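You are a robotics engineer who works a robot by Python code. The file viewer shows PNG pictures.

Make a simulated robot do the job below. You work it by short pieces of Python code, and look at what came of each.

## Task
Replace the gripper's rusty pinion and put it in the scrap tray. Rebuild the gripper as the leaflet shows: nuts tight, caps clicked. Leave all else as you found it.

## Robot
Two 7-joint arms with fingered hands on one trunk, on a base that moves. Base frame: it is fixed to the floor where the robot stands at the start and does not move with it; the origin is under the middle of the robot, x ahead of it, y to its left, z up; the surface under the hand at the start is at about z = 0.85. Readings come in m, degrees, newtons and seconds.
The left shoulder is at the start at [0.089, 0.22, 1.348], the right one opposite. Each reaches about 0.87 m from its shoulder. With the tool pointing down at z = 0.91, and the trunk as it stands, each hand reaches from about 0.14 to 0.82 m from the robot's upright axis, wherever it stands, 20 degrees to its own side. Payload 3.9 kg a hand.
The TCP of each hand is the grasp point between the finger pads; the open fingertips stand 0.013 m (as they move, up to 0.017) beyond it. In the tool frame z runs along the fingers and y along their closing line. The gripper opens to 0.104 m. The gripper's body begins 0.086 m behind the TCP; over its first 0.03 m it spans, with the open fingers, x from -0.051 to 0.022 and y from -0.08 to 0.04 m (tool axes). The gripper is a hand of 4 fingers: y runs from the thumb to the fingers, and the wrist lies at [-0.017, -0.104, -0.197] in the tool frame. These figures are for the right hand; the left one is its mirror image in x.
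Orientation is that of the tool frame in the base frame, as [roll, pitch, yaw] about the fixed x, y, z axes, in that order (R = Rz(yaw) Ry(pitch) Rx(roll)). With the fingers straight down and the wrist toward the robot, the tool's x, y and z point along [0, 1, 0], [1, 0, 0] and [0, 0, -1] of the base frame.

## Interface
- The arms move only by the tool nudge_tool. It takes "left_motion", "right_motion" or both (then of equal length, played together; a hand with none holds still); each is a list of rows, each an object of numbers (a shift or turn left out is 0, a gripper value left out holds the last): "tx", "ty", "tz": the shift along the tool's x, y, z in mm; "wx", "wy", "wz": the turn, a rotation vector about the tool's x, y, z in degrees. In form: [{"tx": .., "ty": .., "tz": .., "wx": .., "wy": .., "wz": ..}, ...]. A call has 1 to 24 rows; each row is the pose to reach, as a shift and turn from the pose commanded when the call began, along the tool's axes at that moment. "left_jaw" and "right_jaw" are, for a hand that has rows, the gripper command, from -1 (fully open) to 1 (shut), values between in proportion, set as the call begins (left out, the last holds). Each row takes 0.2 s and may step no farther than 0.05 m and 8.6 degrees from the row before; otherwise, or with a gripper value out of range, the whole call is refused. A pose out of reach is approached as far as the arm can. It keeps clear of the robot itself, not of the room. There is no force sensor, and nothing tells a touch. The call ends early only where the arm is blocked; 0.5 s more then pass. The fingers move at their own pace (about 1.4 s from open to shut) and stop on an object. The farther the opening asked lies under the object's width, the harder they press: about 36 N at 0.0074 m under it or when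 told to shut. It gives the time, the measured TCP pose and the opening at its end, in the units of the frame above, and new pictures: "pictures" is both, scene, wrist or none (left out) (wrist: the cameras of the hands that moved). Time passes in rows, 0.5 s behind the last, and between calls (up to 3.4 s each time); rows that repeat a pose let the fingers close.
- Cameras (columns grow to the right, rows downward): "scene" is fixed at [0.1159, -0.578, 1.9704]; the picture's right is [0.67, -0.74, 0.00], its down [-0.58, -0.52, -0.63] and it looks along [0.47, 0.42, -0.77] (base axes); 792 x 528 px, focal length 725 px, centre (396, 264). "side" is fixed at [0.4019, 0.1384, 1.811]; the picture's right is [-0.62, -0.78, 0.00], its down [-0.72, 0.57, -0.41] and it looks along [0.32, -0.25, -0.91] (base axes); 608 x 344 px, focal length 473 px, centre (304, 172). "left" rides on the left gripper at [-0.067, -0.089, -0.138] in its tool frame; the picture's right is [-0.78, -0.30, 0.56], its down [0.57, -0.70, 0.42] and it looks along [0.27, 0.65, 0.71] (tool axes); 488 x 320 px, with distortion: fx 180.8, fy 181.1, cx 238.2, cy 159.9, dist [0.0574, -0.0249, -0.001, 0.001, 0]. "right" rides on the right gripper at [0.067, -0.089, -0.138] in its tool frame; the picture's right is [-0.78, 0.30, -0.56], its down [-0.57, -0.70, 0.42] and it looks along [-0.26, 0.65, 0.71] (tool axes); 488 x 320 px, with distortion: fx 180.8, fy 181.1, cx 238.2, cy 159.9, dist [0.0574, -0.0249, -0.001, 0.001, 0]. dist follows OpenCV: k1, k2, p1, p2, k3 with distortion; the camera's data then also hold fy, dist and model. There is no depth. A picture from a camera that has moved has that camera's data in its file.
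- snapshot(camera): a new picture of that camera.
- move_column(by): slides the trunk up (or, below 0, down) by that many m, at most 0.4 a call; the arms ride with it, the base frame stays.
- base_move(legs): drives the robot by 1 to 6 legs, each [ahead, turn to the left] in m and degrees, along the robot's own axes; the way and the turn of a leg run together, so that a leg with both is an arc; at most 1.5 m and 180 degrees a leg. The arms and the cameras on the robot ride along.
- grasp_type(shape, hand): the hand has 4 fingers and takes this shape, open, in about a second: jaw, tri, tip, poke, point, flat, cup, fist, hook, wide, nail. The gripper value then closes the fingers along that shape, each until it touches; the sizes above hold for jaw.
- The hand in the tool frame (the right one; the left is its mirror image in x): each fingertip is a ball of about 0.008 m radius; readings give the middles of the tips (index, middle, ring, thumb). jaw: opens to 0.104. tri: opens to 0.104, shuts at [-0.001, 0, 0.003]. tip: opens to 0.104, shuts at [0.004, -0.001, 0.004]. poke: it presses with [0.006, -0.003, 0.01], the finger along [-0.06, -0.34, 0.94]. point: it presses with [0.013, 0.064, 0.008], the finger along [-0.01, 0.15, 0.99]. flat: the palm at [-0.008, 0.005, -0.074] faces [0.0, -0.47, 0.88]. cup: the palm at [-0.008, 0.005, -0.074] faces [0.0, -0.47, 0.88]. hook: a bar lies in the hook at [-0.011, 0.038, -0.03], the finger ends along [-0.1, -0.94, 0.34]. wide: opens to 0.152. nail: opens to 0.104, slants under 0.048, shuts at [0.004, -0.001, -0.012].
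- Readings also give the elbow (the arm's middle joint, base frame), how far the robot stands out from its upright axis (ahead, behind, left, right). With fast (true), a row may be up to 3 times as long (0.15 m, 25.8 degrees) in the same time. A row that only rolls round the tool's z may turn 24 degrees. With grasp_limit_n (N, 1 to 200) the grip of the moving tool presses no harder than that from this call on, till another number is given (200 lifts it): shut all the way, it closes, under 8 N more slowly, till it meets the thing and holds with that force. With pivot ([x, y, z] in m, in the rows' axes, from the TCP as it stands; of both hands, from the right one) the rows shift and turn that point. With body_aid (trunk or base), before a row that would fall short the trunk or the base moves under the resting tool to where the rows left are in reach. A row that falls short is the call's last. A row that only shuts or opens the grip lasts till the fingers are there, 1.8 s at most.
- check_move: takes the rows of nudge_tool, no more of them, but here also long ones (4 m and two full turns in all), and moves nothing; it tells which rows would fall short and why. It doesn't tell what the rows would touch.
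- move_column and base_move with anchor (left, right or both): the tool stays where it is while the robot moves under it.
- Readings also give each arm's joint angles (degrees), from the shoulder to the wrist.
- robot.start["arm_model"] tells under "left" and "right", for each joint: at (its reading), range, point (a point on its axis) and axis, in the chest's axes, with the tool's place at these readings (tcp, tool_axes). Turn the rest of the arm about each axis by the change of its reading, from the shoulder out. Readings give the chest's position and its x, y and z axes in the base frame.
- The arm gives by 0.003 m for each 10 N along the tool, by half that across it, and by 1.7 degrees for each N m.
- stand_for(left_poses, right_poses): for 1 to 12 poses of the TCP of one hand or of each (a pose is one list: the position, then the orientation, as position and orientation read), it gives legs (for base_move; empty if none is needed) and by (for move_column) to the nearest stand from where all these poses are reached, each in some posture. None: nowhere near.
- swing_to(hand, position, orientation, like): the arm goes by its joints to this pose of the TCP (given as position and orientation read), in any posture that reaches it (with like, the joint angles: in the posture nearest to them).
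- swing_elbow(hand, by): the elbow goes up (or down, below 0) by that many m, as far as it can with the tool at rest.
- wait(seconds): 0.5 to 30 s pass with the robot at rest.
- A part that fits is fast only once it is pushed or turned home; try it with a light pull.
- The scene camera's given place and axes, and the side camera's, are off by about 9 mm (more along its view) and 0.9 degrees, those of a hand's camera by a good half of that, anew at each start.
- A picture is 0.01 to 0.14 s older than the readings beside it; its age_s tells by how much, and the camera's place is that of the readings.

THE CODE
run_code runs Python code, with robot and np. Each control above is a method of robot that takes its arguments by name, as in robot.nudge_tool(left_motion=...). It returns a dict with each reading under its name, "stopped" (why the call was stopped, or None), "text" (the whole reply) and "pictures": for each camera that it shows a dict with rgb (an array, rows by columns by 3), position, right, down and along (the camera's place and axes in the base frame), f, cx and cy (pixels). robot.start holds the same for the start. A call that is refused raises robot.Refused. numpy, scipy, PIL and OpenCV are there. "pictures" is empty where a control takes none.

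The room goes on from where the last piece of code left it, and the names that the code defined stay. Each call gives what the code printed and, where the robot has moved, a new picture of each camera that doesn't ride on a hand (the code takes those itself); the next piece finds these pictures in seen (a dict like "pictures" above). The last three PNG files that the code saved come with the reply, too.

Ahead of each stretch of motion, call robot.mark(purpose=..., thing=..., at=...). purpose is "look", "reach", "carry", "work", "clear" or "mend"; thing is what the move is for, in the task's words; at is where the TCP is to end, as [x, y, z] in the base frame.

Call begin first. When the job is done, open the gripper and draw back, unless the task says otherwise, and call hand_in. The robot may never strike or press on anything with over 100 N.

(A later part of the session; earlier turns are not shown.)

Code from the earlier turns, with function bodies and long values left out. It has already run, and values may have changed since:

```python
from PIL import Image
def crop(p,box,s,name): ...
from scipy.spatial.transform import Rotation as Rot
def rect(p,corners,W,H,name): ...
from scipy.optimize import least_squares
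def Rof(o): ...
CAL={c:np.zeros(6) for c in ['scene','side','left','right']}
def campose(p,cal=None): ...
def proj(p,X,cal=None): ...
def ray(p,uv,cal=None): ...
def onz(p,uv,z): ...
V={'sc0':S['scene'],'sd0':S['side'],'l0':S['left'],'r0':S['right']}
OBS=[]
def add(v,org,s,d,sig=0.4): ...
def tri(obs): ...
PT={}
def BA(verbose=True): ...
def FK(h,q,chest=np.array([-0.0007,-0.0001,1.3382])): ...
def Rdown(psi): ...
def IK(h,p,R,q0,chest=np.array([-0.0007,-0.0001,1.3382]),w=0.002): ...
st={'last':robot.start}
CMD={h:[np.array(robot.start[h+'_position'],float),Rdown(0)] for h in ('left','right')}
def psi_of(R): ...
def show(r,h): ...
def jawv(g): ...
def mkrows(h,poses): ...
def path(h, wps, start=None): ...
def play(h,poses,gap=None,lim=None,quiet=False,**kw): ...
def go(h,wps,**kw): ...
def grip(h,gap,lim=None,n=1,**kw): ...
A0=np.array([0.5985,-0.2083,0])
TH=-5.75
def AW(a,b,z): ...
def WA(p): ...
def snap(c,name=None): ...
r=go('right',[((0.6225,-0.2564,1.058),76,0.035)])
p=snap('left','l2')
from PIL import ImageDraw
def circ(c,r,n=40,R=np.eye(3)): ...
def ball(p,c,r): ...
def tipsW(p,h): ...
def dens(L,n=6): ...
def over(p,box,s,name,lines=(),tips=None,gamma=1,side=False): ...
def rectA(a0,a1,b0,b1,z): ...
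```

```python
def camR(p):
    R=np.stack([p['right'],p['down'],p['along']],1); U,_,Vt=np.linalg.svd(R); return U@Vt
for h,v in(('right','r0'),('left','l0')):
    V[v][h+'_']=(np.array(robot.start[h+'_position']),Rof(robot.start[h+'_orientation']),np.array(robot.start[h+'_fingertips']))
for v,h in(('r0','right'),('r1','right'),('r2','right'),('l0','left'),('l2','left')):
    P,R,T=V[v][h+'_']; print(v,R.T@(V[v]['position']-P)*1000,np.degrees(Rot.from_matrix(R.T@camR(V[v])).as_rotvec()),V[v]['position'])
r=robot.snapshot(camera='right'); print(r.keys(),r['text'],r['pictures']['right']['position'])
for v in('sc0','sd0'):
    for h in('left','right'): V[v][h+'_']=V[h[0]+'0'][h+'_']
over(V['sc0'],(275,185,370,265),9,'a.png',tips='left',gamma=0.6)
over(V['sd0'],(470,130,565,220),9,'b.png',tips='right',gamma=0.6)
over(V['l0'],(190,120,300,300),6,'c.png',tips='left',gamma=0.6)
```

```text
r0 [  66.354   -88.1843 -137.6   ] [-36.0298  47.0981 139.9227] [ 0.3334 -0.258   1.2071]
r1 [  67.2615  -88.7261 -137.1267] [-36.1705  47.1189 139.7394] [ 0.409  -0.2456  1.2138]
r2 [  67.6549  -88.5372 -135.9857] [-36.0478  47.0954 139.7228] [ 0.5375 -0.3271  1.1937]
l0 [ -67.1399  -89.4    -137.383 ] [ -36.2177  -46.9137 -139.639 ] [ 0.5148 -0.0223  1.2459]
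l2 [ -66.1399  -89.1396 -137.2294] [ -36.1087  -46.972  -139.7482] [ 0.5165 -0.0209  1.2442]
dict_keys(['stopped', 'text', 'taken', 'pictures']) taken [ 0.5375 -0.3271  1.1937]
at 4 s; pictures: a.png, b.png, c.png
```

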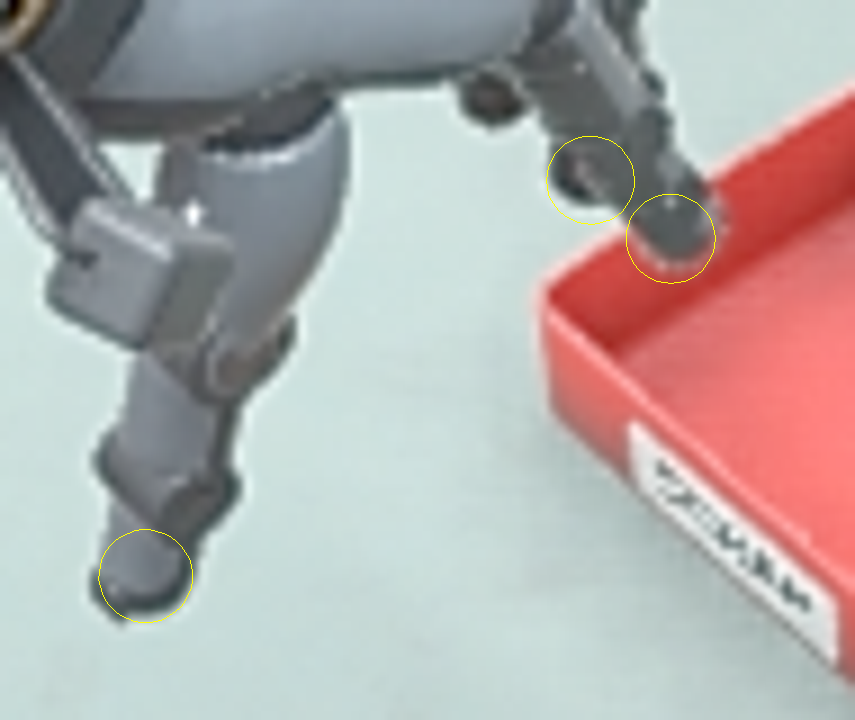

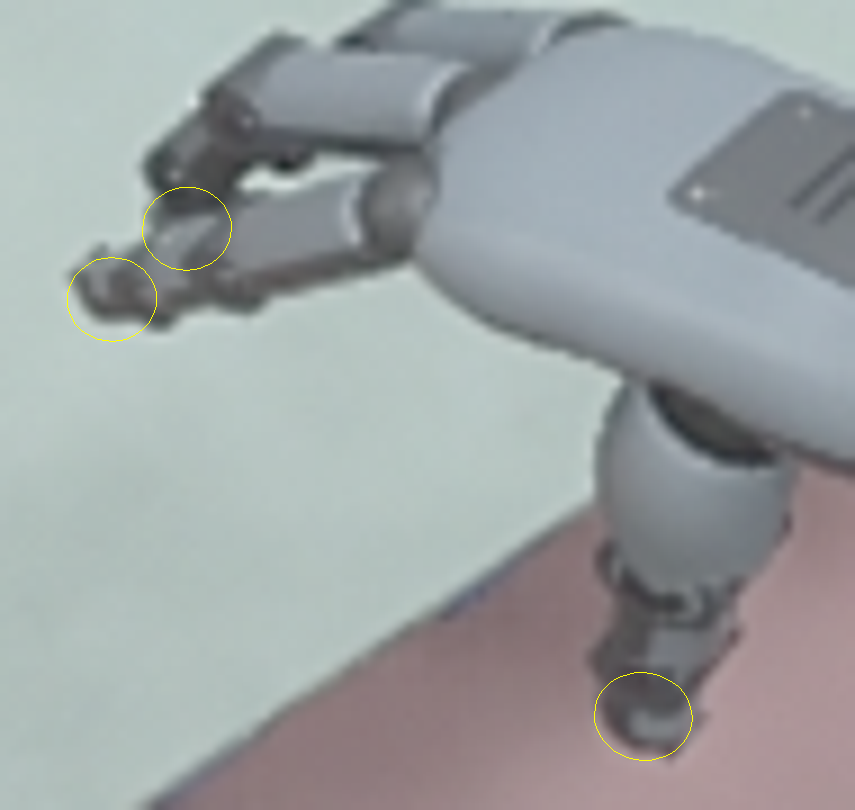

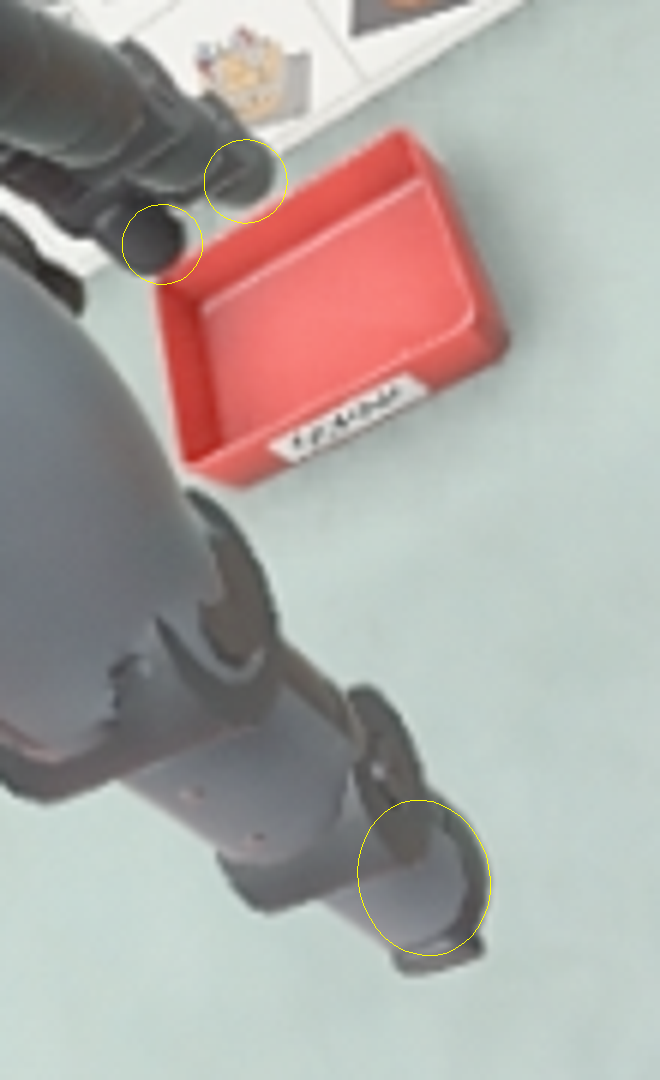

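```python
NOM={}
for h,vs in(('right',['r0','r1','r2']),('left',['l0','l2'])):
    ts=[V[v][h+'_'][1].T@(V[v]['position']-V[v][h+'_'][0]) for v in vs]
    Rs=Rot.from_matrix([V[v][h+'_'][1].T@camR(V[v]) for v in vs]).mean().as_matrix()
    NOM[h]=[np.mean(ts,0),Rs]
Mx=np.diag([-1,1,1])
t=np.array([0.0668,-0.0888,-0.1376]); Rr=Rot.from_matrix([NOM['right'][1],Mx@NOM['left'][1]@Mx]).mean().as_matrix()
NOM={'right':[t,Rr],'left':[Mx@t,Mx@Rr@Mx]}
def toolprior(p,cmd=None):
    h=p['cam']; P,R,_=p[h+'_']; R2=camR(p)@NOM[h][1].T; P2=p['position']-R2@NOM[h][0]
    Ps=[P,P2];Rs=[R,R2];w=[1,1]
    if cmd is not None: Ps.append(cmd[0]);Rs.append(cmd[1]);w.append(0.5)
    p['tool0']=(np.average(Ps,0,w),Rot.from_matrix(Rs).mean(weights=[1,1,0.15][:len(w)]).as_matrix()); p['d']=np.zeros(6)
def toolpose(p,d=None):
    d=p['d'] if d is None else d
    return p['tool0'][0]+d[:3],Rot.from_rotvec(d[3:]).as_matrix()@p['tool0'][1]
def campose(p,cal=None):
    cal=CAL[p['cam']] if cal is None else cal
    if p['cam'] in NOM:
        P,R=toolpose(p,cal[6:] if len(cal)>6 else None); C=P+R@NOM[p['cam']][0]; R=R@NOM[p['cam']][1]
    else:
        if 'R_' not in p: p['R_']=camR(p)
        C,R=p['position'],p['R_']
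    return C+R@cal[:3], R@Rot.from_rotvec(cal[3:6]).as_matrix()
toolprior(V['r0']);toolprior(V['l0']);toolprior(V['l2'])
toolprior(V['r1'],(np.array([0.52,-0.23,1.075]),Rdown(45)));toolprior(V['r2'],CMD['right'])
PAR=dict(x0=0.597,y0=-0.207,th=np.radians(-5.75),ba=.085,bb=.11,bz=.856,ta=.07,tb=.095,tz=.86,ca=.052,cb=.085,cz=.94,na=.0344,nb=.06,nz=.957,ka=.0275,kbL=.0455,kbR=.0455,kz=.984,
  ja0=-.009,ja1=.012,jo=.0095,ji=-.0085,jp=-.02,jz=1.028,sa=.076,sb=.04,sz=.96)
MOD={}
for n,sa,sb in(('FL',1,1),('FR',1,-1),('NL',-1,1),('NR',-1,-1)):
    for k in 'btc': MOD[k+n]=(lambda q,k=k,sa=sa,sb=sb:(sa*q[k+'a'],sb*q[k+'b'],q[k+'z']))
MOD['nutL']=lambda q:(q['na'],q['nb'],q['nz']); MOD['nutR']=lambda q:(-q['na'],-q['nb'],q['nz'])
MOD['capL']=lambda q:(-q['ka'],q['kbL'],q['kz']); MOD['capR']=lambda q:(q['ka'],-q['kbR'],q['kz'])
MOD['sL']=lambda q:(q['sa'],q['sb'],q['sz']); MOD['sR']=lambda q:(q['sa'],-q['sb'],q['sz'])
for nl,nr,a,b in(('FL','NR','ja1','jo'),('FR','NL','ja1','ji'),('NL','FR','ja0','jo'),('NR','FL','ja0','ji'),('bF','bN','ja1','jp'),('bN','bF','ja0','jp')):
    MOD['jL'+nl]=(lambda q,a=a,b=b:(q[a],q['kbL']+q[b],q['jz'])); MOD['jR'+nr]=(lambda q,a=a,b=b:(-q[a],-q['kbR']-q[b],q['jz']))
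def modpt(n,q):
    a,b,z=MOD[n](q); c,s=np.cos(q['th']),np.sin(q['th']); return np.array([q['x0']+a*c-b*s,q['y0']+a*s+b*c,z])
PRI=[]  # (par, value, sigma)
def BA(verbose=True):
    global A0,TH
    names=sorted({o[1] for o in OBS}); free=[n for n in names if n not in MOD and sum(o[1]==n for o in OBS)>1]
    use=[o for o in OBS if o[1] in MOD or o[1] in free]; byv={}
    for o in use: byv.setdefault(o[0],[]).append(o)
    hv=[v for v in byv if V[v]['cam'] in NOM]; cams=list(CAL); keys=list(PAR)
    X0=np.concatenate([CAL[c] for c in cams]+[V[v]['d'] for v in hv]+[[PAR[k] for k in keys]]+[tri([(V[o[0]],o[2]) for o in OBS if o[1]==n]) for n in free])
    i1=24+6*len(hv); i2=i1+len(keys); par0=X0[i1:i2].copy()
    UV={v:np.array([o[2] for o in ol]) for v,ol in byv.items()}; SG={v:np.array([o[3] for o in ol])[:,None] for v,ol in byv.items()}
    un={o[1] for o in use}
    def res(x):
        cal={c:x[6*i:6*i+6] for i,c in enumerate(cams)}; q=dict(zip(keys,x[i1:i2])); P={n:modpt(n,q) for n in un if n in MOD}; P.update(zip(free,x[i2:].reshape(-1,3))); r=[]
        for v,ol in byv.items():
            cl=cal[V[v]['cam']]
            if v in hv:
                d=x[24+6*hv.index(v):30+6*hv.index(v)]; cl=np.concatenate([cl,d]); r.append(d/np.array([.0005]*3+[.0015]*3))
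            r.append(((proj(V[v],np.array([P[o[1]] for o in ol]),cl)-UV[v])/SG[v]).ravel())
        for c in cams: r.append(cal[c]/((1 if c in('scene','side') else 0.55)*np.array([.005,.005,.008,.009,.009,.009])))
        r.append((x[i1:i2]-par0)/0.05); r.append([(q[k]-v)/s for k,v,s in PRI])
        return np.concatenate(r)
    s=least_squares(res,X0,loss='soft_l1',x_scale=0.001)
    for i,c in enumerate(cams): CAL[c]=s.x[6*i:6*i+6]
    for i,v in enumerate(hv): V[v]['d']=s.x[24+6*i:30+6*i]
    PAR.update(zip(keys,s.x[i1:i2])); PT.update({n:modpt(n,PAR) for n in MOD}); PT.update(zip(free,s.x[i2:].reshape(-1,3)))
    A0=np.array([PAR['x0'],PAR['y0'],0]); TH=np.degrees(PAR['th'])
    sd=np.sqrt(np.diag(np.linalg.pinv(s.jac.T@s.jac)))
    if verbose:
        print('rms',np.sqrt(np.mean(s.fun**2)),'TH',TH)
        for i,c in enumerate(cams): print(c,np.round(CAL[c][:3]*1000,1),np.round(np.degrees(CAL[c][3:]),2),'sd',np.round(sd[6*i:6*i+3]*1000,1))
        for v in hv: print(v,np.round(V[v]['d'][:3]*1000,1),np.round(np.degrees(V[v]['d'][3:]),2),end='; ')
        print(); print({k:'%.1f±%.1f'%(PAR[k]*1000,sd[i1+i]*1000) for i,k in enumerate(keys)})
        print({n:np.round(PT[n]*1000,1).tolist() for n in free})
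        print('bad',[(o[0],o[1],round(float(np.linalg.norm(proj(V[o[0]],PT[o[1]])-o[2])),1)) for o in use if np.linalg.norm(proj(V[o[0]],PT[o[1]])-o[2])>2.2*o[3]])
BA()
def snap(c,name=None,free=True):
    r=robot.snapshot(camera=c); p=r['pictures'][c]; p['cam']=c; L=st['last']
    for h in('left','right'):
        p[h+'_']=(np.array(L[h+'_position']),Rof(L[h+'_orientation']),np.array(L[h+'_fingertips']))
    if c in NOM: toolprior(p,CMD[c] if free else None)
    if name: V[name]=p
    return p
```

```text
rms 1.033435285451785 TH -5.947619709974147
scene [11.9 -6.9 15.7] [-0.58 -1.32  1.13] sd [4.1 4.  7.1]
side [-13.5  -5.9   8.1] [-1.03  0.54 -0.13] sd [3.9 3.4 5.5]
left [-0.8 -0.5  6.3] [-0.54  0.45  0.01] sd [2.  1.8 2.4]
right [ 1.5  1.2 -0.5] [-0.02 -1.16  0.94] sd [1.8 1.9 2.2]
l0 [ 0.1  0.  -0. ] [-0.01  0.04  0.  ]; r0 [-0.1 -0.2  0.1] [-0.09  0.05  0.01]; r1 [-0.1  0.   0.3] [0.   0.04 0.04]; r2 [ 0.   0.1 -0.3] [ 0.13  0.08 -0.07]; 
{'x0': '596.3±1.2', 'y0': '-204.9±1.1', 'th': '-103.8±4.6', 'ba': '83.0±0.7', 'bb': '109.0±0.8', 'bz': '857.8±4.1', 'ta': '69.0±0.6', 'tb': '95.1±0.8', 'tz': '860.7±4.0', 'ca': '52.3±0.5', 'cb': '85.3±0.7', 'cz': '936.0±3.6', 'na': '34.3±0.4', 'nb': '60.2±0.6', 'nz': '953.6±3.5', 'ka': '28.0±0.4', 'kbL': '45.0±0.5', 'kbR': '45.6±0.6', 'kz': '980.9±3.4', 'ja0': '-8.8±0.2', 'ja1': '12.2±0.2', 'jo': '10.5±0.4', 'ji': '-7.2±0.4', 'jp': '-18.7±0.4', 'jz': '1025.4±3.2', 'sa': '75.3±0.8', 'sb': '40.2±0.4', 'sz': '956.5±3.6'}
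{'lfBL': [938.2, 257.7, 851.9], 'lfBR': [885.2, -158.7, 851.4], 'lfTL': [1091.8, 238.2, 1109.0], 'lfTR': [1040.0, -179.0, 1105.5], 'pin': [556.9, -14.6, 875.4]}
bad [('sc0', 'bFR', 1.0), ('sc0', 'cFR', 1.3), ('sd0', 'bFL', 1.2), ('sd0', 'bFR', 1.3), ('sd0', 'tFL', 1.2), ('sd0', 'cNR', 1.3), ('sd0', 'capR', 1.0), ('l0', 'bNL', 1.1), ('l0', 'tFL', 1.6), ('l0', 'cFL', 1.5), ('l0', 'cNL', 1.9), ('l0', 'nutL', 1.3), ('sc0', 'lfBR', 1.5), ('r1', 'cNR', 1.4), ('r2', 'bFR', 1.1), ('r2', 'tNL', 1.0), ('r2', 'tFR', 1.0), ('r2', 'cNL', 1.1)]
at 4 s; pictures: none, as the robot has not moved
```

```python
PAR['bo']=0.005
for n,sa,sb in(('FL',1,1),('FR',1,-1),('NL',-1,1),('NR',-1,-1)):
    for k in 'bt': MOD[k+n]=(lambda q,k=k,sa=sa,sb=sb:(q['bo']+sa*q[k+'a'],sb*q[k+'b'],q[k+'z']))
add('r2',(160,130),9,dict(capR=(413,706)),0.5)
BA()
```

```text
rms 0.6311851095255092 TH -5.733012292491928
scene [-4.  -2.6  5.8] [-0.26 -0.59  0.53] sd [3.5 3.1 5.7]
side [-4.9  3.3  2. ] [-0.34 -0.04 -0.03] sd [2.9 3.  4.3]
left [-0.1  0.6  3. ] [-0.09 -0.06 -0.19] sd [1.8 1.7 2.2]
right [ 0.3 -1.1 -4.2] [-0.19 -0.5   0.44] sd [1.6 1.7 2.1]
l0 [ 0.  0. -0.] [-0.   -0.    0.02]; r0 [ 0.2 -0.1  0.2] [-0.01  0.   -0.02]; r1 [-0.2  0.1  0. ] [0.02 0.   0.05]; r2 [ 0.1 -0.1 -0.2] [-0.03  0.03 -0.05]; 
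{'x0': '595.9±1.0', 'y0': '-205.5±0.9', 'th': '-100.1±3.9', 'ba': '84.7±0.6', 'bb': '109.8±0.7', 'bz': '855.6±3.8', 'ta': '70.5±0.5', 'tb': '95.7±0.6', 'tz': '858.2±3.8', 'ca': '52.2±0.4', 'cb': '85.6±0.6', 'cz': '939.4±3.4', 'na': '34.4±0.4', 'nb': '60.4±0.5', 'nz': '956.9±3.3', 'ka': '27.5±0.3', 'kbL': '45.7±0.4', 'kbR': '45.4±0.5', 'kz': '983.2±3.2', 'ja0': '-8.8±0.2', 'ja1': '12.4±0.2', 'jo': '10.4±0.3', 'ji': '-7.3±0.3', 'jp': '-18.9±0.4', 'jz': '1027.9±3.0', 'sa': '77.1±0.7', 'sb': '40.3±0.4', 'sz': '958.9±3.3', 'bo': '4.9±0.4'}
{'lfBL': [943.6, 260.2, 853.5], 'lfBR': [890.9, -159.5, 852.7], 'lfTL': [1093.1, 241.0, 1116.5], 'lfTR': [1041.7, -178.0, 1114.7], 'pin': [558.4, -14.7, 875.1]}
bad []
at 4 s; pictures: none, as the robot has not moved
```

```python
def triA(obs): return np.round(WA(tri([(V[v],np.array(org)+np.array(xy)/s) for v,org,s,xy in obs]))*1000,1)
print('foot L top NL',triA([('l2',(288,0),5,(905,877)),('sc0',(310,300),6,(480,347)),('sd0',(300,120),9,(645,762))]))
print('foot L top NR',triA([('r2',(160,130),9,(142,130)),('sc0',(310,300),6,(553,405)),('sd0',(300,120),9,(747,692))]))
print('foot L top FL',triA([('l2',(288,0),5,(696,703)),('sd0',(300,120),9,(503,572))]))
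print('shim L NR',triA([('r2',(160,130),9,(92,195)),('sc0',(310,300),6,(552,460))]))
print('shim L NL',triA([('l2',(288,0),5,(872,922)),('sc0',(310,300),6,(475,384)),('sd0',(300,120),9,(640,803))]))
q=PAR
L=[rectA(-q['ca'],q['ca'],-q['cb'],q['cb'],q['cz'])]
for n in('capL','capR'):
    L+=[circ(PT[n],0.0108),circ(PT[n]-[0,0,0.014],0.0108)]
for n in('nutL','nutR'): L+=[circ(PT[n],0.015),circ(PT[n]-[0,0,0.01],0.015)]
L+=[circ(AW(0,0,q['cz']),0.0215),circ(AW(0,0,q['cz']+0.01),0.0215)]
over(V['r2'],(115,120,245,260),7,'a.png',L,side=True)
over(V['r0'],(110,35,240,170),7,'b.png',L,side=True)
```

```text
foot L top NL [-41.3  58.5 968.4]
foot L top NR [-40.3  31.1 969.6]
foot L top FL [ 12.3  56.3 962.4]
shim L NR [-42.3  29.6 946.8]
shim L NL [-42.9  60.1 948.5]
at 4 s; pictures: a.png, b.png
```

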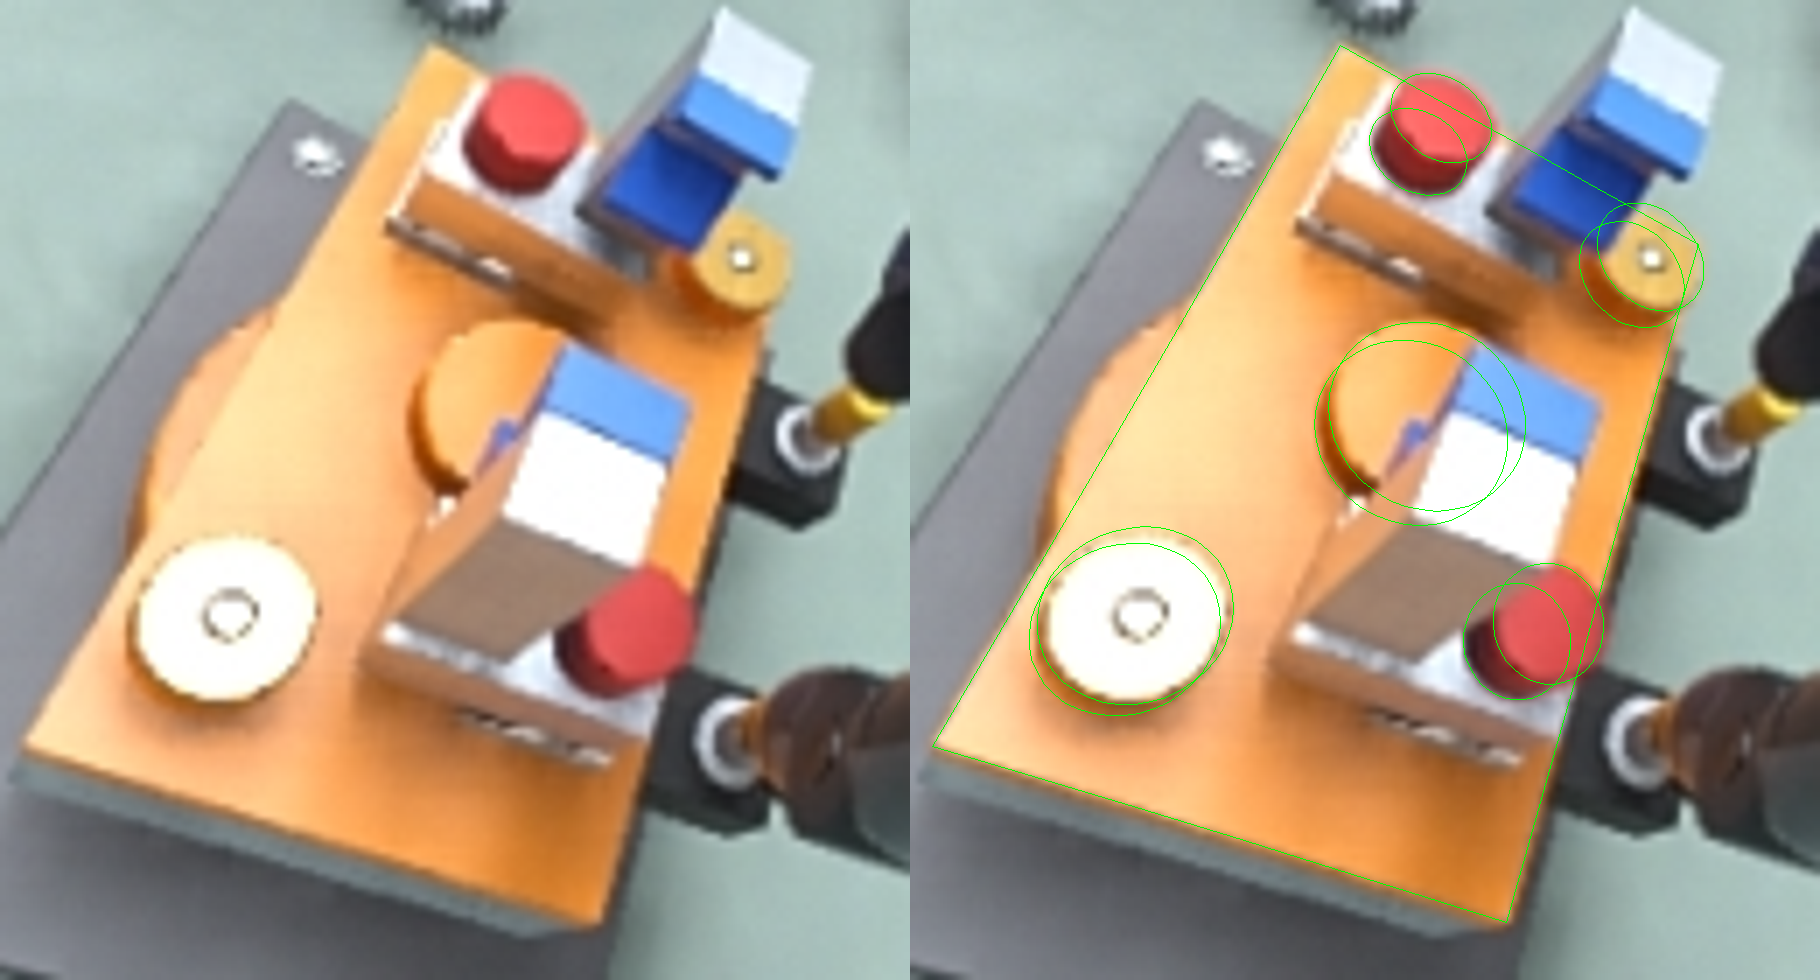

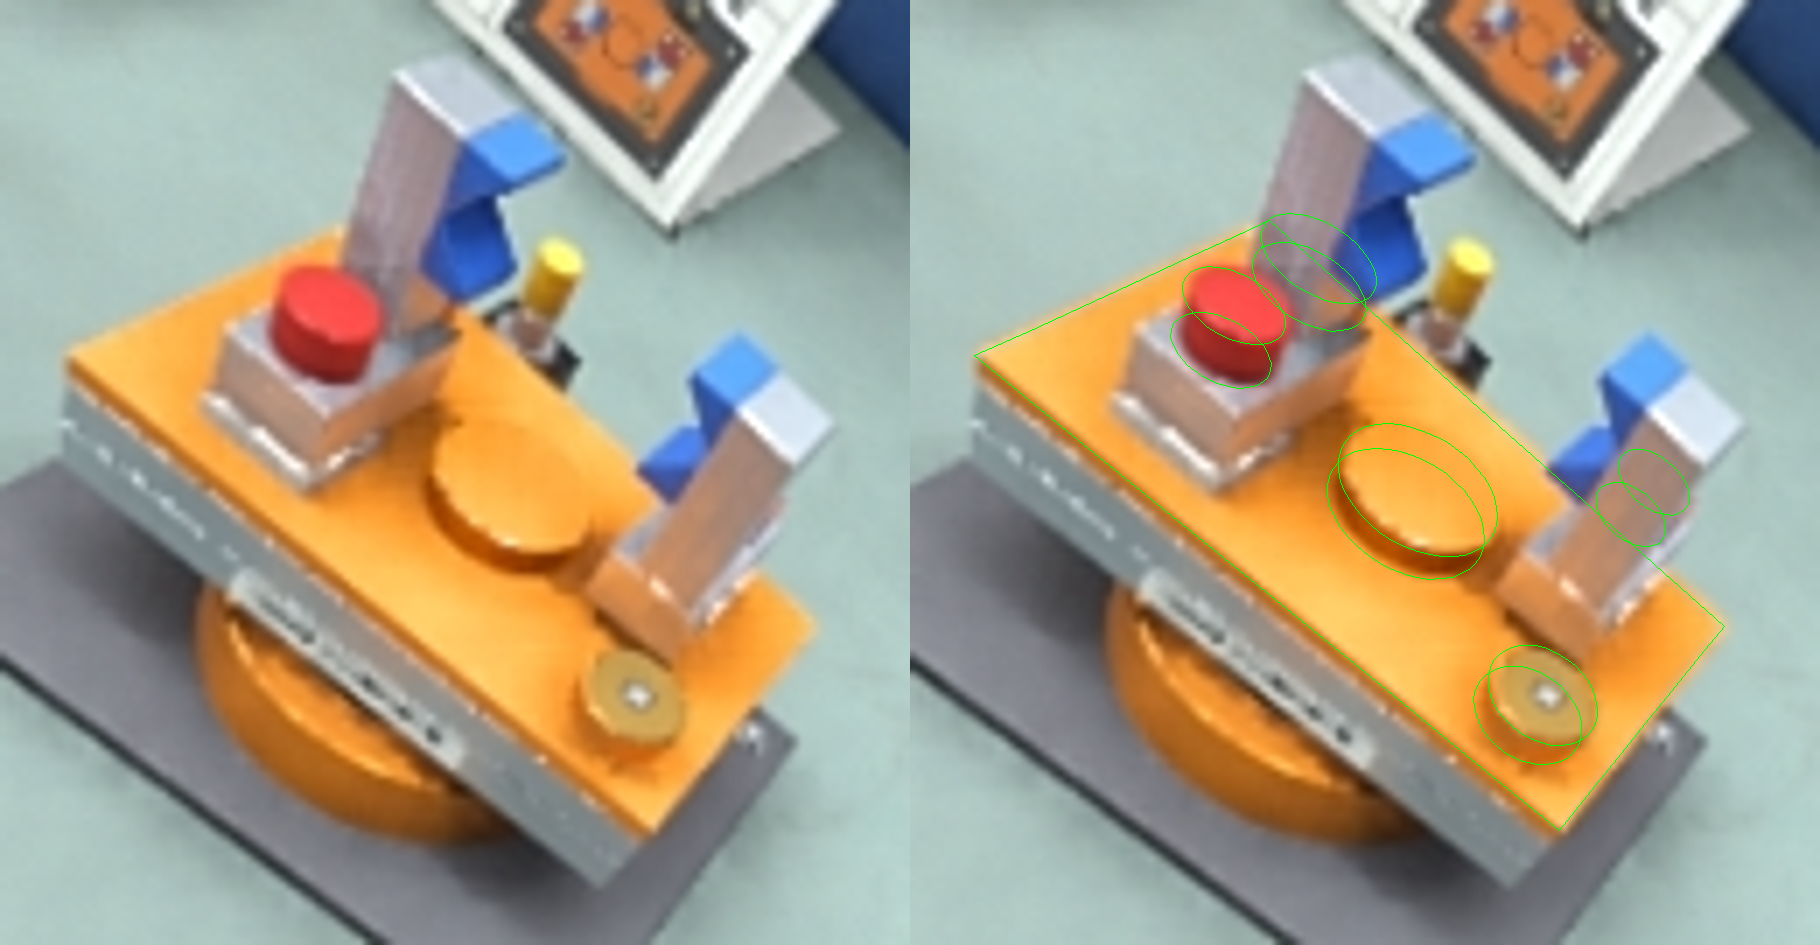

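```python
TIP=[]  # (view, hand, finger idx, uv, sigma)
def addtip(v,h,org,s,d,sig=0.7):
    for k,xy in d.items(): TIP.append((v,h,k,np.array(org)+np.array(xy)/s,sig))
addtip('r2','right',(160,130),9,{0:(738,365),1:(865,457),3:(645,850)})
addtip('l0','left',(190,120),6,{0:(240,172),1:(150,242)})
addtip('sc0','left',(275,185),9,{0:(680,228),3:(143,572)},1.0)
addtip('sd0','right',(470,130),9,{0:(112,285),3:(645,710)},1.0)
import inspect
def BA(verbose=True):
    global A0,TH
    names=sorted({o[1] for o in OBS}); free=[n for n in names if n not in MOD and sum(o[1]==n for o in OBS)>1]
    use=[o for o in OBS if o[1] in MOD or o[1] in free]; byv={}
    for o in use: byv.setdefault(o[0],[]).append(o)
    hv=[v for v in byv if V[v]['cam'] in NOM]; cams=list(CAL); keys=list(PAR)
    X0=np.concatenate([CAL[c] for c in cams]+[V[v]['d'] for v in hv]+[[PAR[k] for k in keys]]+[tri([(V[o[0]],o[2]) for o in OBS if o[1]==n]) for n in free])
    i1=24+6*len(hv); i2=i1+len(keys); par0=X0[i1:i2].copy()
    UV={v:np.array([o[2] for o in ol]) for v,ol in byv.items()}; SG={v:np.array([o[3] for o in ol])[:,None] for v,ol in byv.items()}
    un={o[1] for o in use}
    def res(x):
        cal={c:x[6*i:6*i+6] for i,c in enumerate(cams)}; q=dict(zip(keys,x[i1:i2])); P={n:modpt(n,q) for n in un if n in MOD}; P.update(zip(free,x[i2:].reshape(-1,3))); r=[]
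        for v,ol in byv.items():
            cl=cal[V[v]['cam']]
            if v in hv:
                d=x[24+6*hv.index(v):30+6*hv.index(v)]; cl=np.concatenate([cl,d]); r.append(d/np.array([.0005]*3+[.0015]*3))
            r.append(((proj(V[v],np.array([P[o[1]] for o in ol]),cl)-UV[v])/SG[v]).ravel())
        for v,h,k,uv,sg in TIP:
            p=V[v]
            if p['cam']==h: Pp,Rp=p['tool0']; cl=np.concatenate([cal[h],np.zeros(6)])
            else: Pp,Rp=p[h+'_'][:2]; cl=cal[p['cam']]
            r.append((proj(p,Pp+Rp@p[h+'_'][2][k],cl)-uv)/sg)
        for c in cams: r.append(cal[c]/((1 if c in('scene','side') else 0.55)*np.array([.005,.005,.008,.009,.009,.009])))
        r.append((x[i1:i2]-par0)/0.05); r.append([(q[k]-v)/s for k,v,s in PRI])
        return np.concatenate(r)
    s=least_squares(res,X0,loss='soft_l1',x_scale=0.001,max_nfev=25)
    for i,c in enumerate(cams): CAL[c]=s.x[6*i:6*i+6]
    for i,v in enumerate(hv): V[v]['d']=s.x[24+6*i:30+6*i]
    PAR.update(zip(keys,s.x[i1:i2])); PT.update({n:modpt(n,PAR) for n in MOD}); PT.update(zip(free,s.x[i2:].reshape(-1,3)))
    A0=np.array([PAR['x0'],PAR['y0'],0]); TH=np.degrees(PAR['th'])
    sd=np.sqrt(np.diag(np.linalg.pinv(s.jac.T@s.jac)))
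    if verbose:
        print('rms %.2f TH %.2f'%(np.sqrt(np.mean(s.fun**2)),TH))
        for i,c in enumerate(cams): print(c,np.round(CAL[c][:3]*1000,1),np.round(np.degrees(CAL[c][3:]),2),'sd',np.round(sd[6*i:6*i+3]*1000,1))
        for v in hv: print(v,np.round(V[v]['d'][:3]*1000,1),end='; ')
        print(); print(' '.join('%s=%.1f±%.1f'%(k,PAR[k]*1000,sd[i1+i]*1000) for i,k in enumerate(keys)))
        print({n:np.round(PT[n]*1000,1).tolist() for n in free})
        print('bad',[(o[0],o[1],round(float(np.linalg.norm(proj(V[o[0]],PT[o[1]])-o[2])),1)) for o in use if np.linalg.norm(proj(V[o[0]],PT[o[1]])-o[2])>2.2*o[3]])
BA()
print(PT['capR'],PT['capL'])
```

```text
rms 0.65 TH -5.94
scene [-6.2 -1.2  7.9] [-0.28 -0.48  0.71] sd [3.3 2.8 3.4]
side [-4.5  3.4  4.3] [-0.38  0.01  0.16] sd [2.7 2.7 2.6]
left [1.8 0.7 4.1] [-0.05 -0.01  0.  ] sd [0.9 0.9 1.3]
right [-2.2 -0.7 -3.4] [-0.33 -0.39  0.58] sd [0.6 0.8 1.1]
l0 [-0.1  0.1 -0.1]; r0 [ 0.1 -0.5  0.2]; r1 [-0.1  0.   0.1]; r2 [ 0.1  0.1 -0.1]; 
x0=594.9±0.8 y0=-205.9±0.6 th=-103.7±2.7 ba=84.6±0.4 bb=109.7±0.5 bz=854.1±1.9 ta=70.4±0.4 tb=95.6±0.4 tz=856.6±1.9 ca=52.1±0.3 cb=85.4±0.4 cz=937.9±1.5 na=34.4±0.3 nb=60.3±0.4 nz=955.3±1.5 ka=27.5±0.3 kbL=45.6±0.4 kbR=45.4±0.4 kz=981.6±1.4 ja0=-8.8±0.2 ja1=12.4±0.2 jo=10.3±0.3 ji=-7.3±0.3 jp=-18.9±0.4 jz=1026.3±1.2 sa=77.0±0.5 sb=40.2±0.3 sz=957.2±1.6 bo=4.9±0.4
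{'lfBL': [944.2, 258.3, 851.4], 'lfBR': [889.8, -161.0, 850.8], 'lfTL': [1093.4, 238.3, 1114.5], 'lfTR': [1040.0, -180.2, 1113.0], 'pin': [558.1, -15.2, 873.5]}
bad [('r1', 'cNR', 1.2)]
[ 0.6175 -0.2539  0.9816] [ 0.5723 -0.1577  0.9816]
at 4 s; pictures: none, as the robot has not moved
```

```python
def at(obj,psi,off):  # TCP position so that tool-frame point off lies at obj
    R=Rdown(psi) if np.isscalar(psi) else psi
    return np.array(obj)-R@np.array(off)
G=at(PT['capR'],76,[-0.001,0.0008,-0.001]); print(G)
robot.mark(purpose='reach',thing='far cap',at=G.tolist())
r=go('right',[(G+[0,0,0.058],76,0.02),(G+[0,0,0.012],76,0.016),(G,76,0.006)])
p=snap('right','r3')
L=[rectA(-PAR['ca'],PAR['ca'],-PAR['cb'],PAR['cb'],PAR['cz'])]
for n in('capL','capR'): L+=[circ(PT[n],0.0108),circ(PT[n]-[0,0,0.013],0.0108)]
over(p,(150,110,290,260),6.5,'a.png',L,tips='right',gamma=0.7,side=True)
crop(p,(0,0,488,320),3,'b.png')
```

```text
[ 0.6164 -0.2544  0.9806]
t 5.9 right pos [ 0.6159 -0.2561  0.9816] psi 75.9 | err mm [-0.5 -1.7  1. ] deg [-0.1  0.1 -0.1] gap 0.0429 stopped None
   tips [[9.2, 27.1, 3.8], [-11.0, 28.3, 4.5], [-29.7, -6.3, -54.1], [-0.2, -30.4, 3.8]] q [33.5, 39.3, -17.9, 77.1, 78.1, -81.6, -60.2]
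at 6 s; pictures: scene, side, a.png, b.png
```

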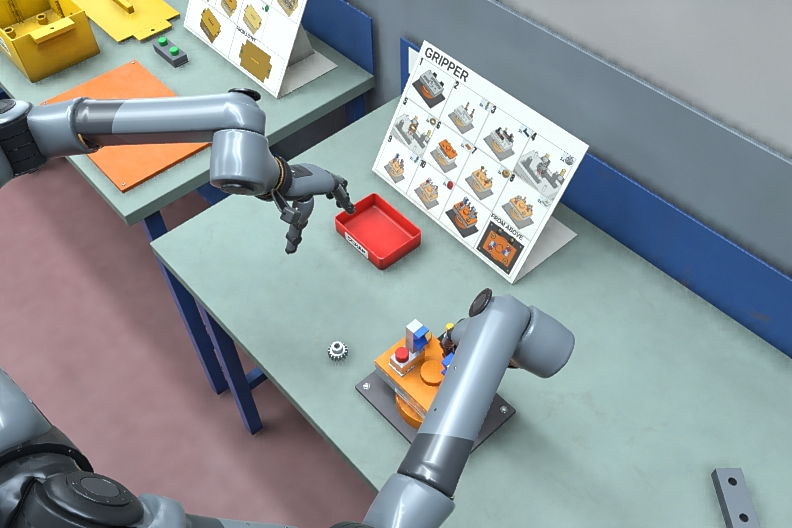

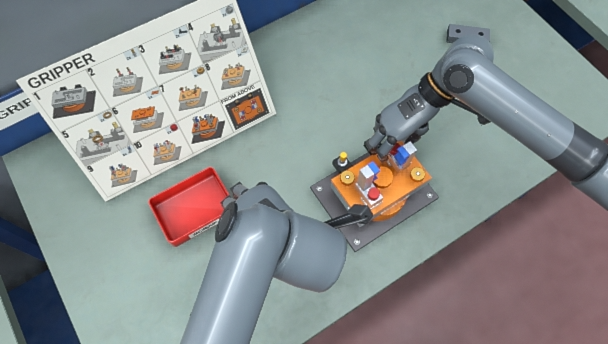

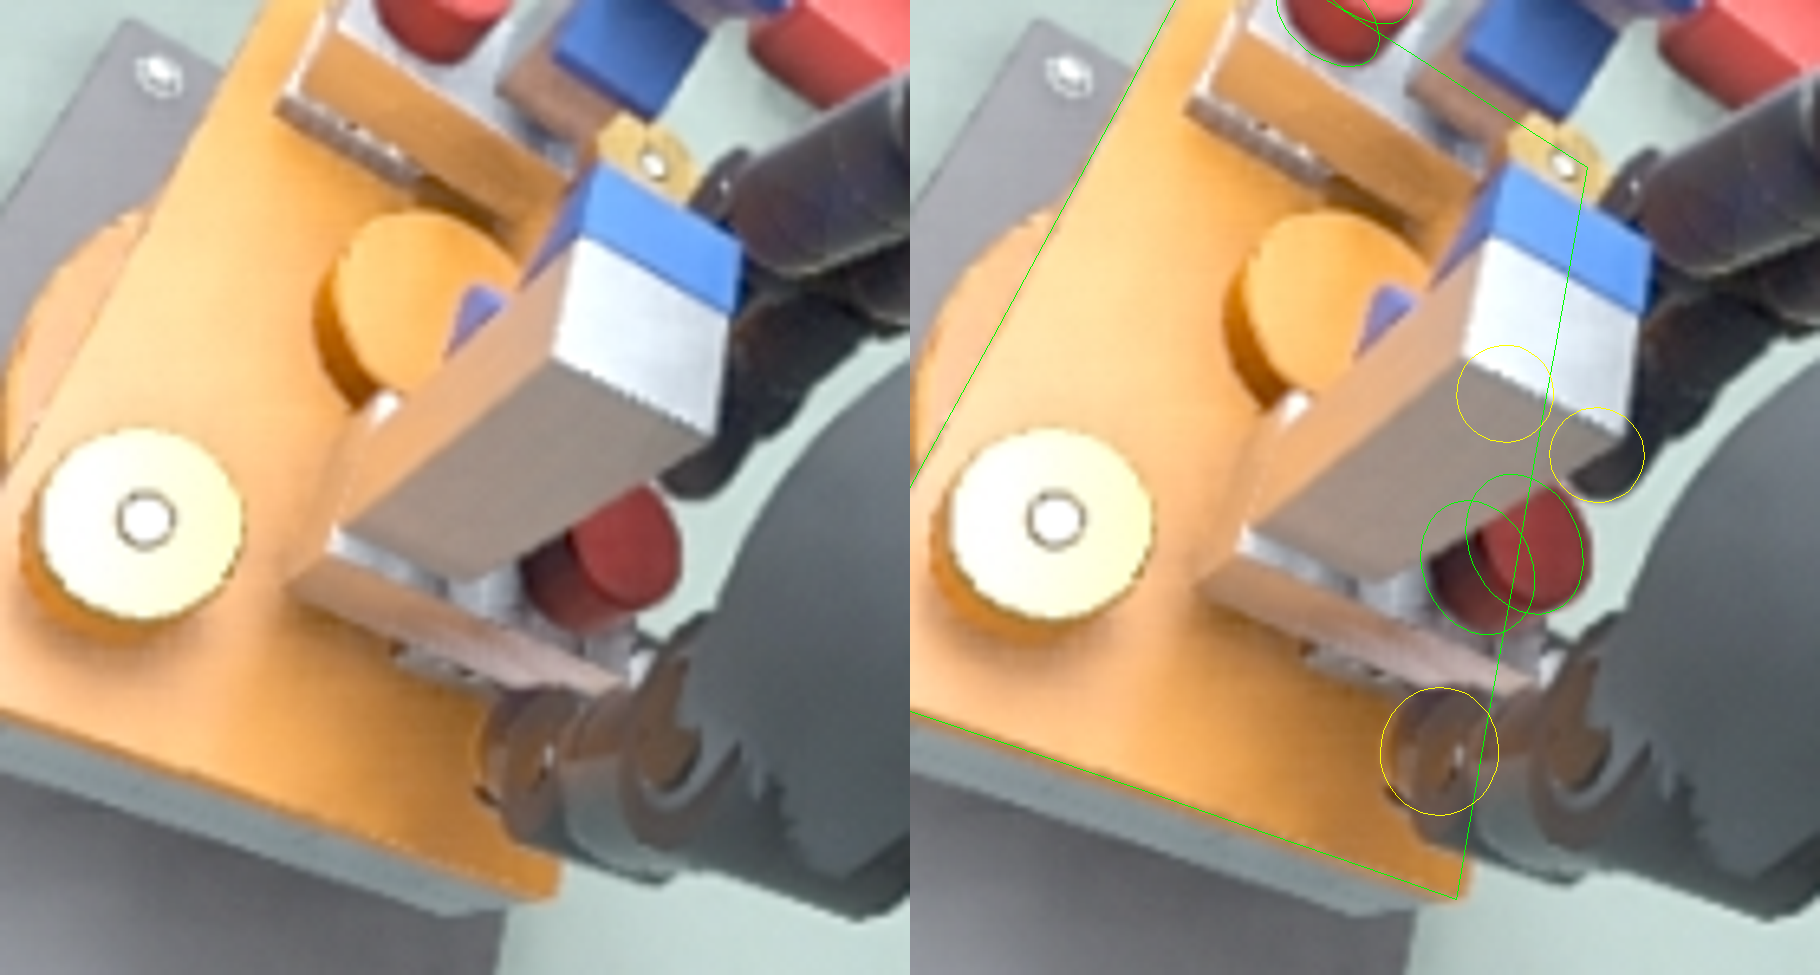

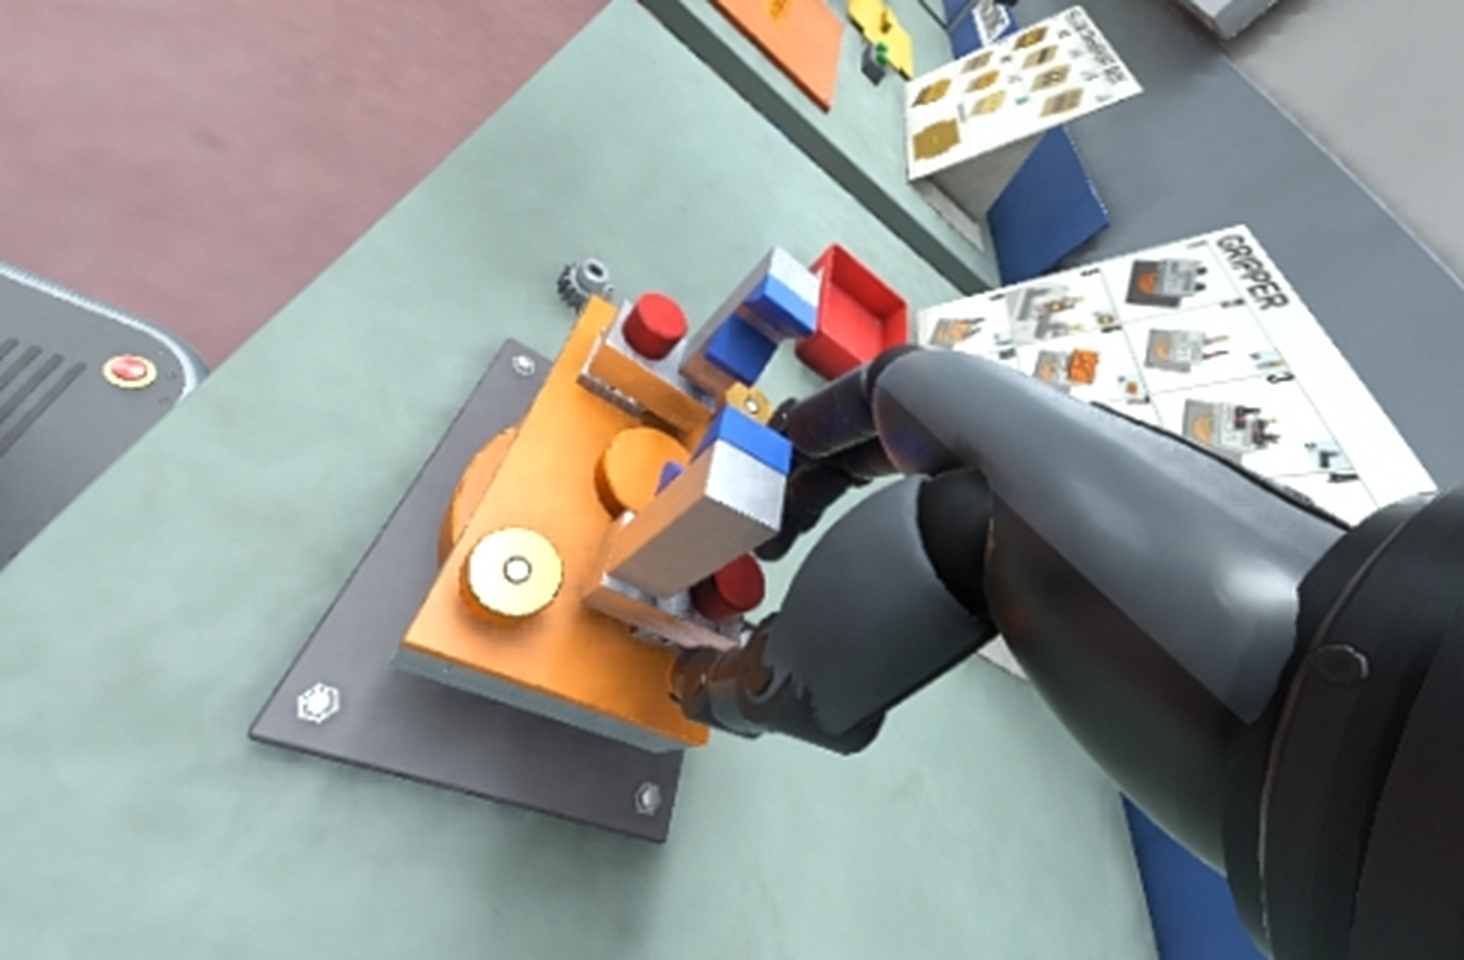

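```python
add('r3',(150,110),6.5,dict(bNL=(131,17),tNL=(158,75),nutL=(654,163),nutR=(145,520),jRbN=(601,165),jRbF=(743,243),jRNL=(577,237),jRFL=(731,312),jRNR=(552,358),jRFR=(715,432),cFR=(555,895),capR=(627,543)),0.4)
add('r3',(0,0),3,dict(bNR=(249,736),bFR=(665,840),tNR=(318,703),tFR=(647,797),cNL=(593,295),cNR=(403,640),pin=(595,269),jLNL=(778,247),lfTL=(1243,225),capL=(661,313)),0.5)
BA()
def inT(p,X): P,R=toolpose(p); return np.round(R.T@(X-P)*1000,1)
P,R=toolpose(V['r3']); print(P,P-CMD['right'][0],inT(V['r3'],PT['capR']))
```

```text
rms 0.75 TH -5.90
scene [-5.7 -1.5  9.1] [-0.29 -0.5   0.67] sd [3.1 2.6 3.2]
side [-3.8  3.4  4.6] [-0.37 -0.02  0.11] sd [2.5 2.6 2.6]
left [1.8 0.5 3.8] [-0.08 -0.   -0.03] sd [0.9 0.9 1.2]
right [-2.7 -0.8 -3.4] [-0.31 -0.28  0.53] sd [0.6 0.7 1. ]
l0 [-0.1  0.1 -0. ]; r0 [ 0.1 -0.3  0.4]; r1 [-0.   0.   0.1]; r2 [0.2 0.2 0.2]; r3 [-0.4 -0.1 -0.9]; 
x0=594.8±0.7 y0=-205.8±0.5 th=-102.9±2.6 ba=84.4±0.4 bb=109.5±0.4 bz=855.2±1.7 ta=70.3±0.3 tb=95.4±0.4 tz=857.4±1.6 ca=52.1±0.3 cb=85.2±0.3 cz=938.7±1.3 na=34.4±0.3 nb=60.3±0.3 nz=956.0±1.3 ka=27.6±0.2 kbL=45.6±0.4 kbR=45.6±0.4 kz=982.5±1.2 ja0=-8.8±0.2 ja1=12.4±0.2 jo=10.1±0.3 ji=-7.4±0.3 jp=-19.1±0.3 jz=1027.0±1.1 sa=76.9±0.5 sb=40.2±0.3 sz=958.0±1.5 bo=4.9±0.4
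{'lfBL': [943.7, 258.2, 851.7], 'lfBR': [889.4, -160.9, 851.6], 'lfTL': [1093.3, 238.5, 1114.3], 'lfTR': [1038.9, -180.0, 1113.8], 'pin': [558.0, -15.6, 873.9]}
bad [('l0', 'jLNL', 1.2), ('r1', 'cNR', 1.3), ('r3', 'jRbF', 1.3), ('r3', 'jRNL', 1.2), ('r3', 'jRFL', 1.2), ('r3', 'jRFR', 1.4), ('r3', 'jLNL', 1.3)]
[ 0.6157 -0.2557  0.9802] [-0.0006 -0.0013 -0.0004] [-1.4  2.1 -2.2]
at 6 s; pictures: none, as the robot has not moved
```

```python
G=CMD['right'][0]+Rdown(76)@np.array([-0.0003,0.0011,-0.001])
r=play('right',[(G,Rdown(76))]*2,gap=0,lim=20)
p=snap('right','r4',free=False)
over(p,(180,130,290,260),7.5,'a.png',[circ(PT['capR'],0.0108),circ(PT['capR']-[0,0,0.013],0.0108)],tips='right',gamma=0.6,side=True)
```

```text
t 6.8 right pos [ 0.6162 -0.2551  0.9822] psi 75.9 | err mm [-0.7 -1.6  0.6] deg [ 0.   0.1 -0.1] gap 0.0283 stopped None
   tips [[9.1, 19.9, 3.8], [-11.1, 19.3, 3.6], [-29.7, -6.3, -54.1], [0.1, -23.5, 3.3]] q [33.6, 39.3, -17.9, 77.3, 78.1, -81.7, -59.9]
at 7 s; pictures: scene, side, a.png
```

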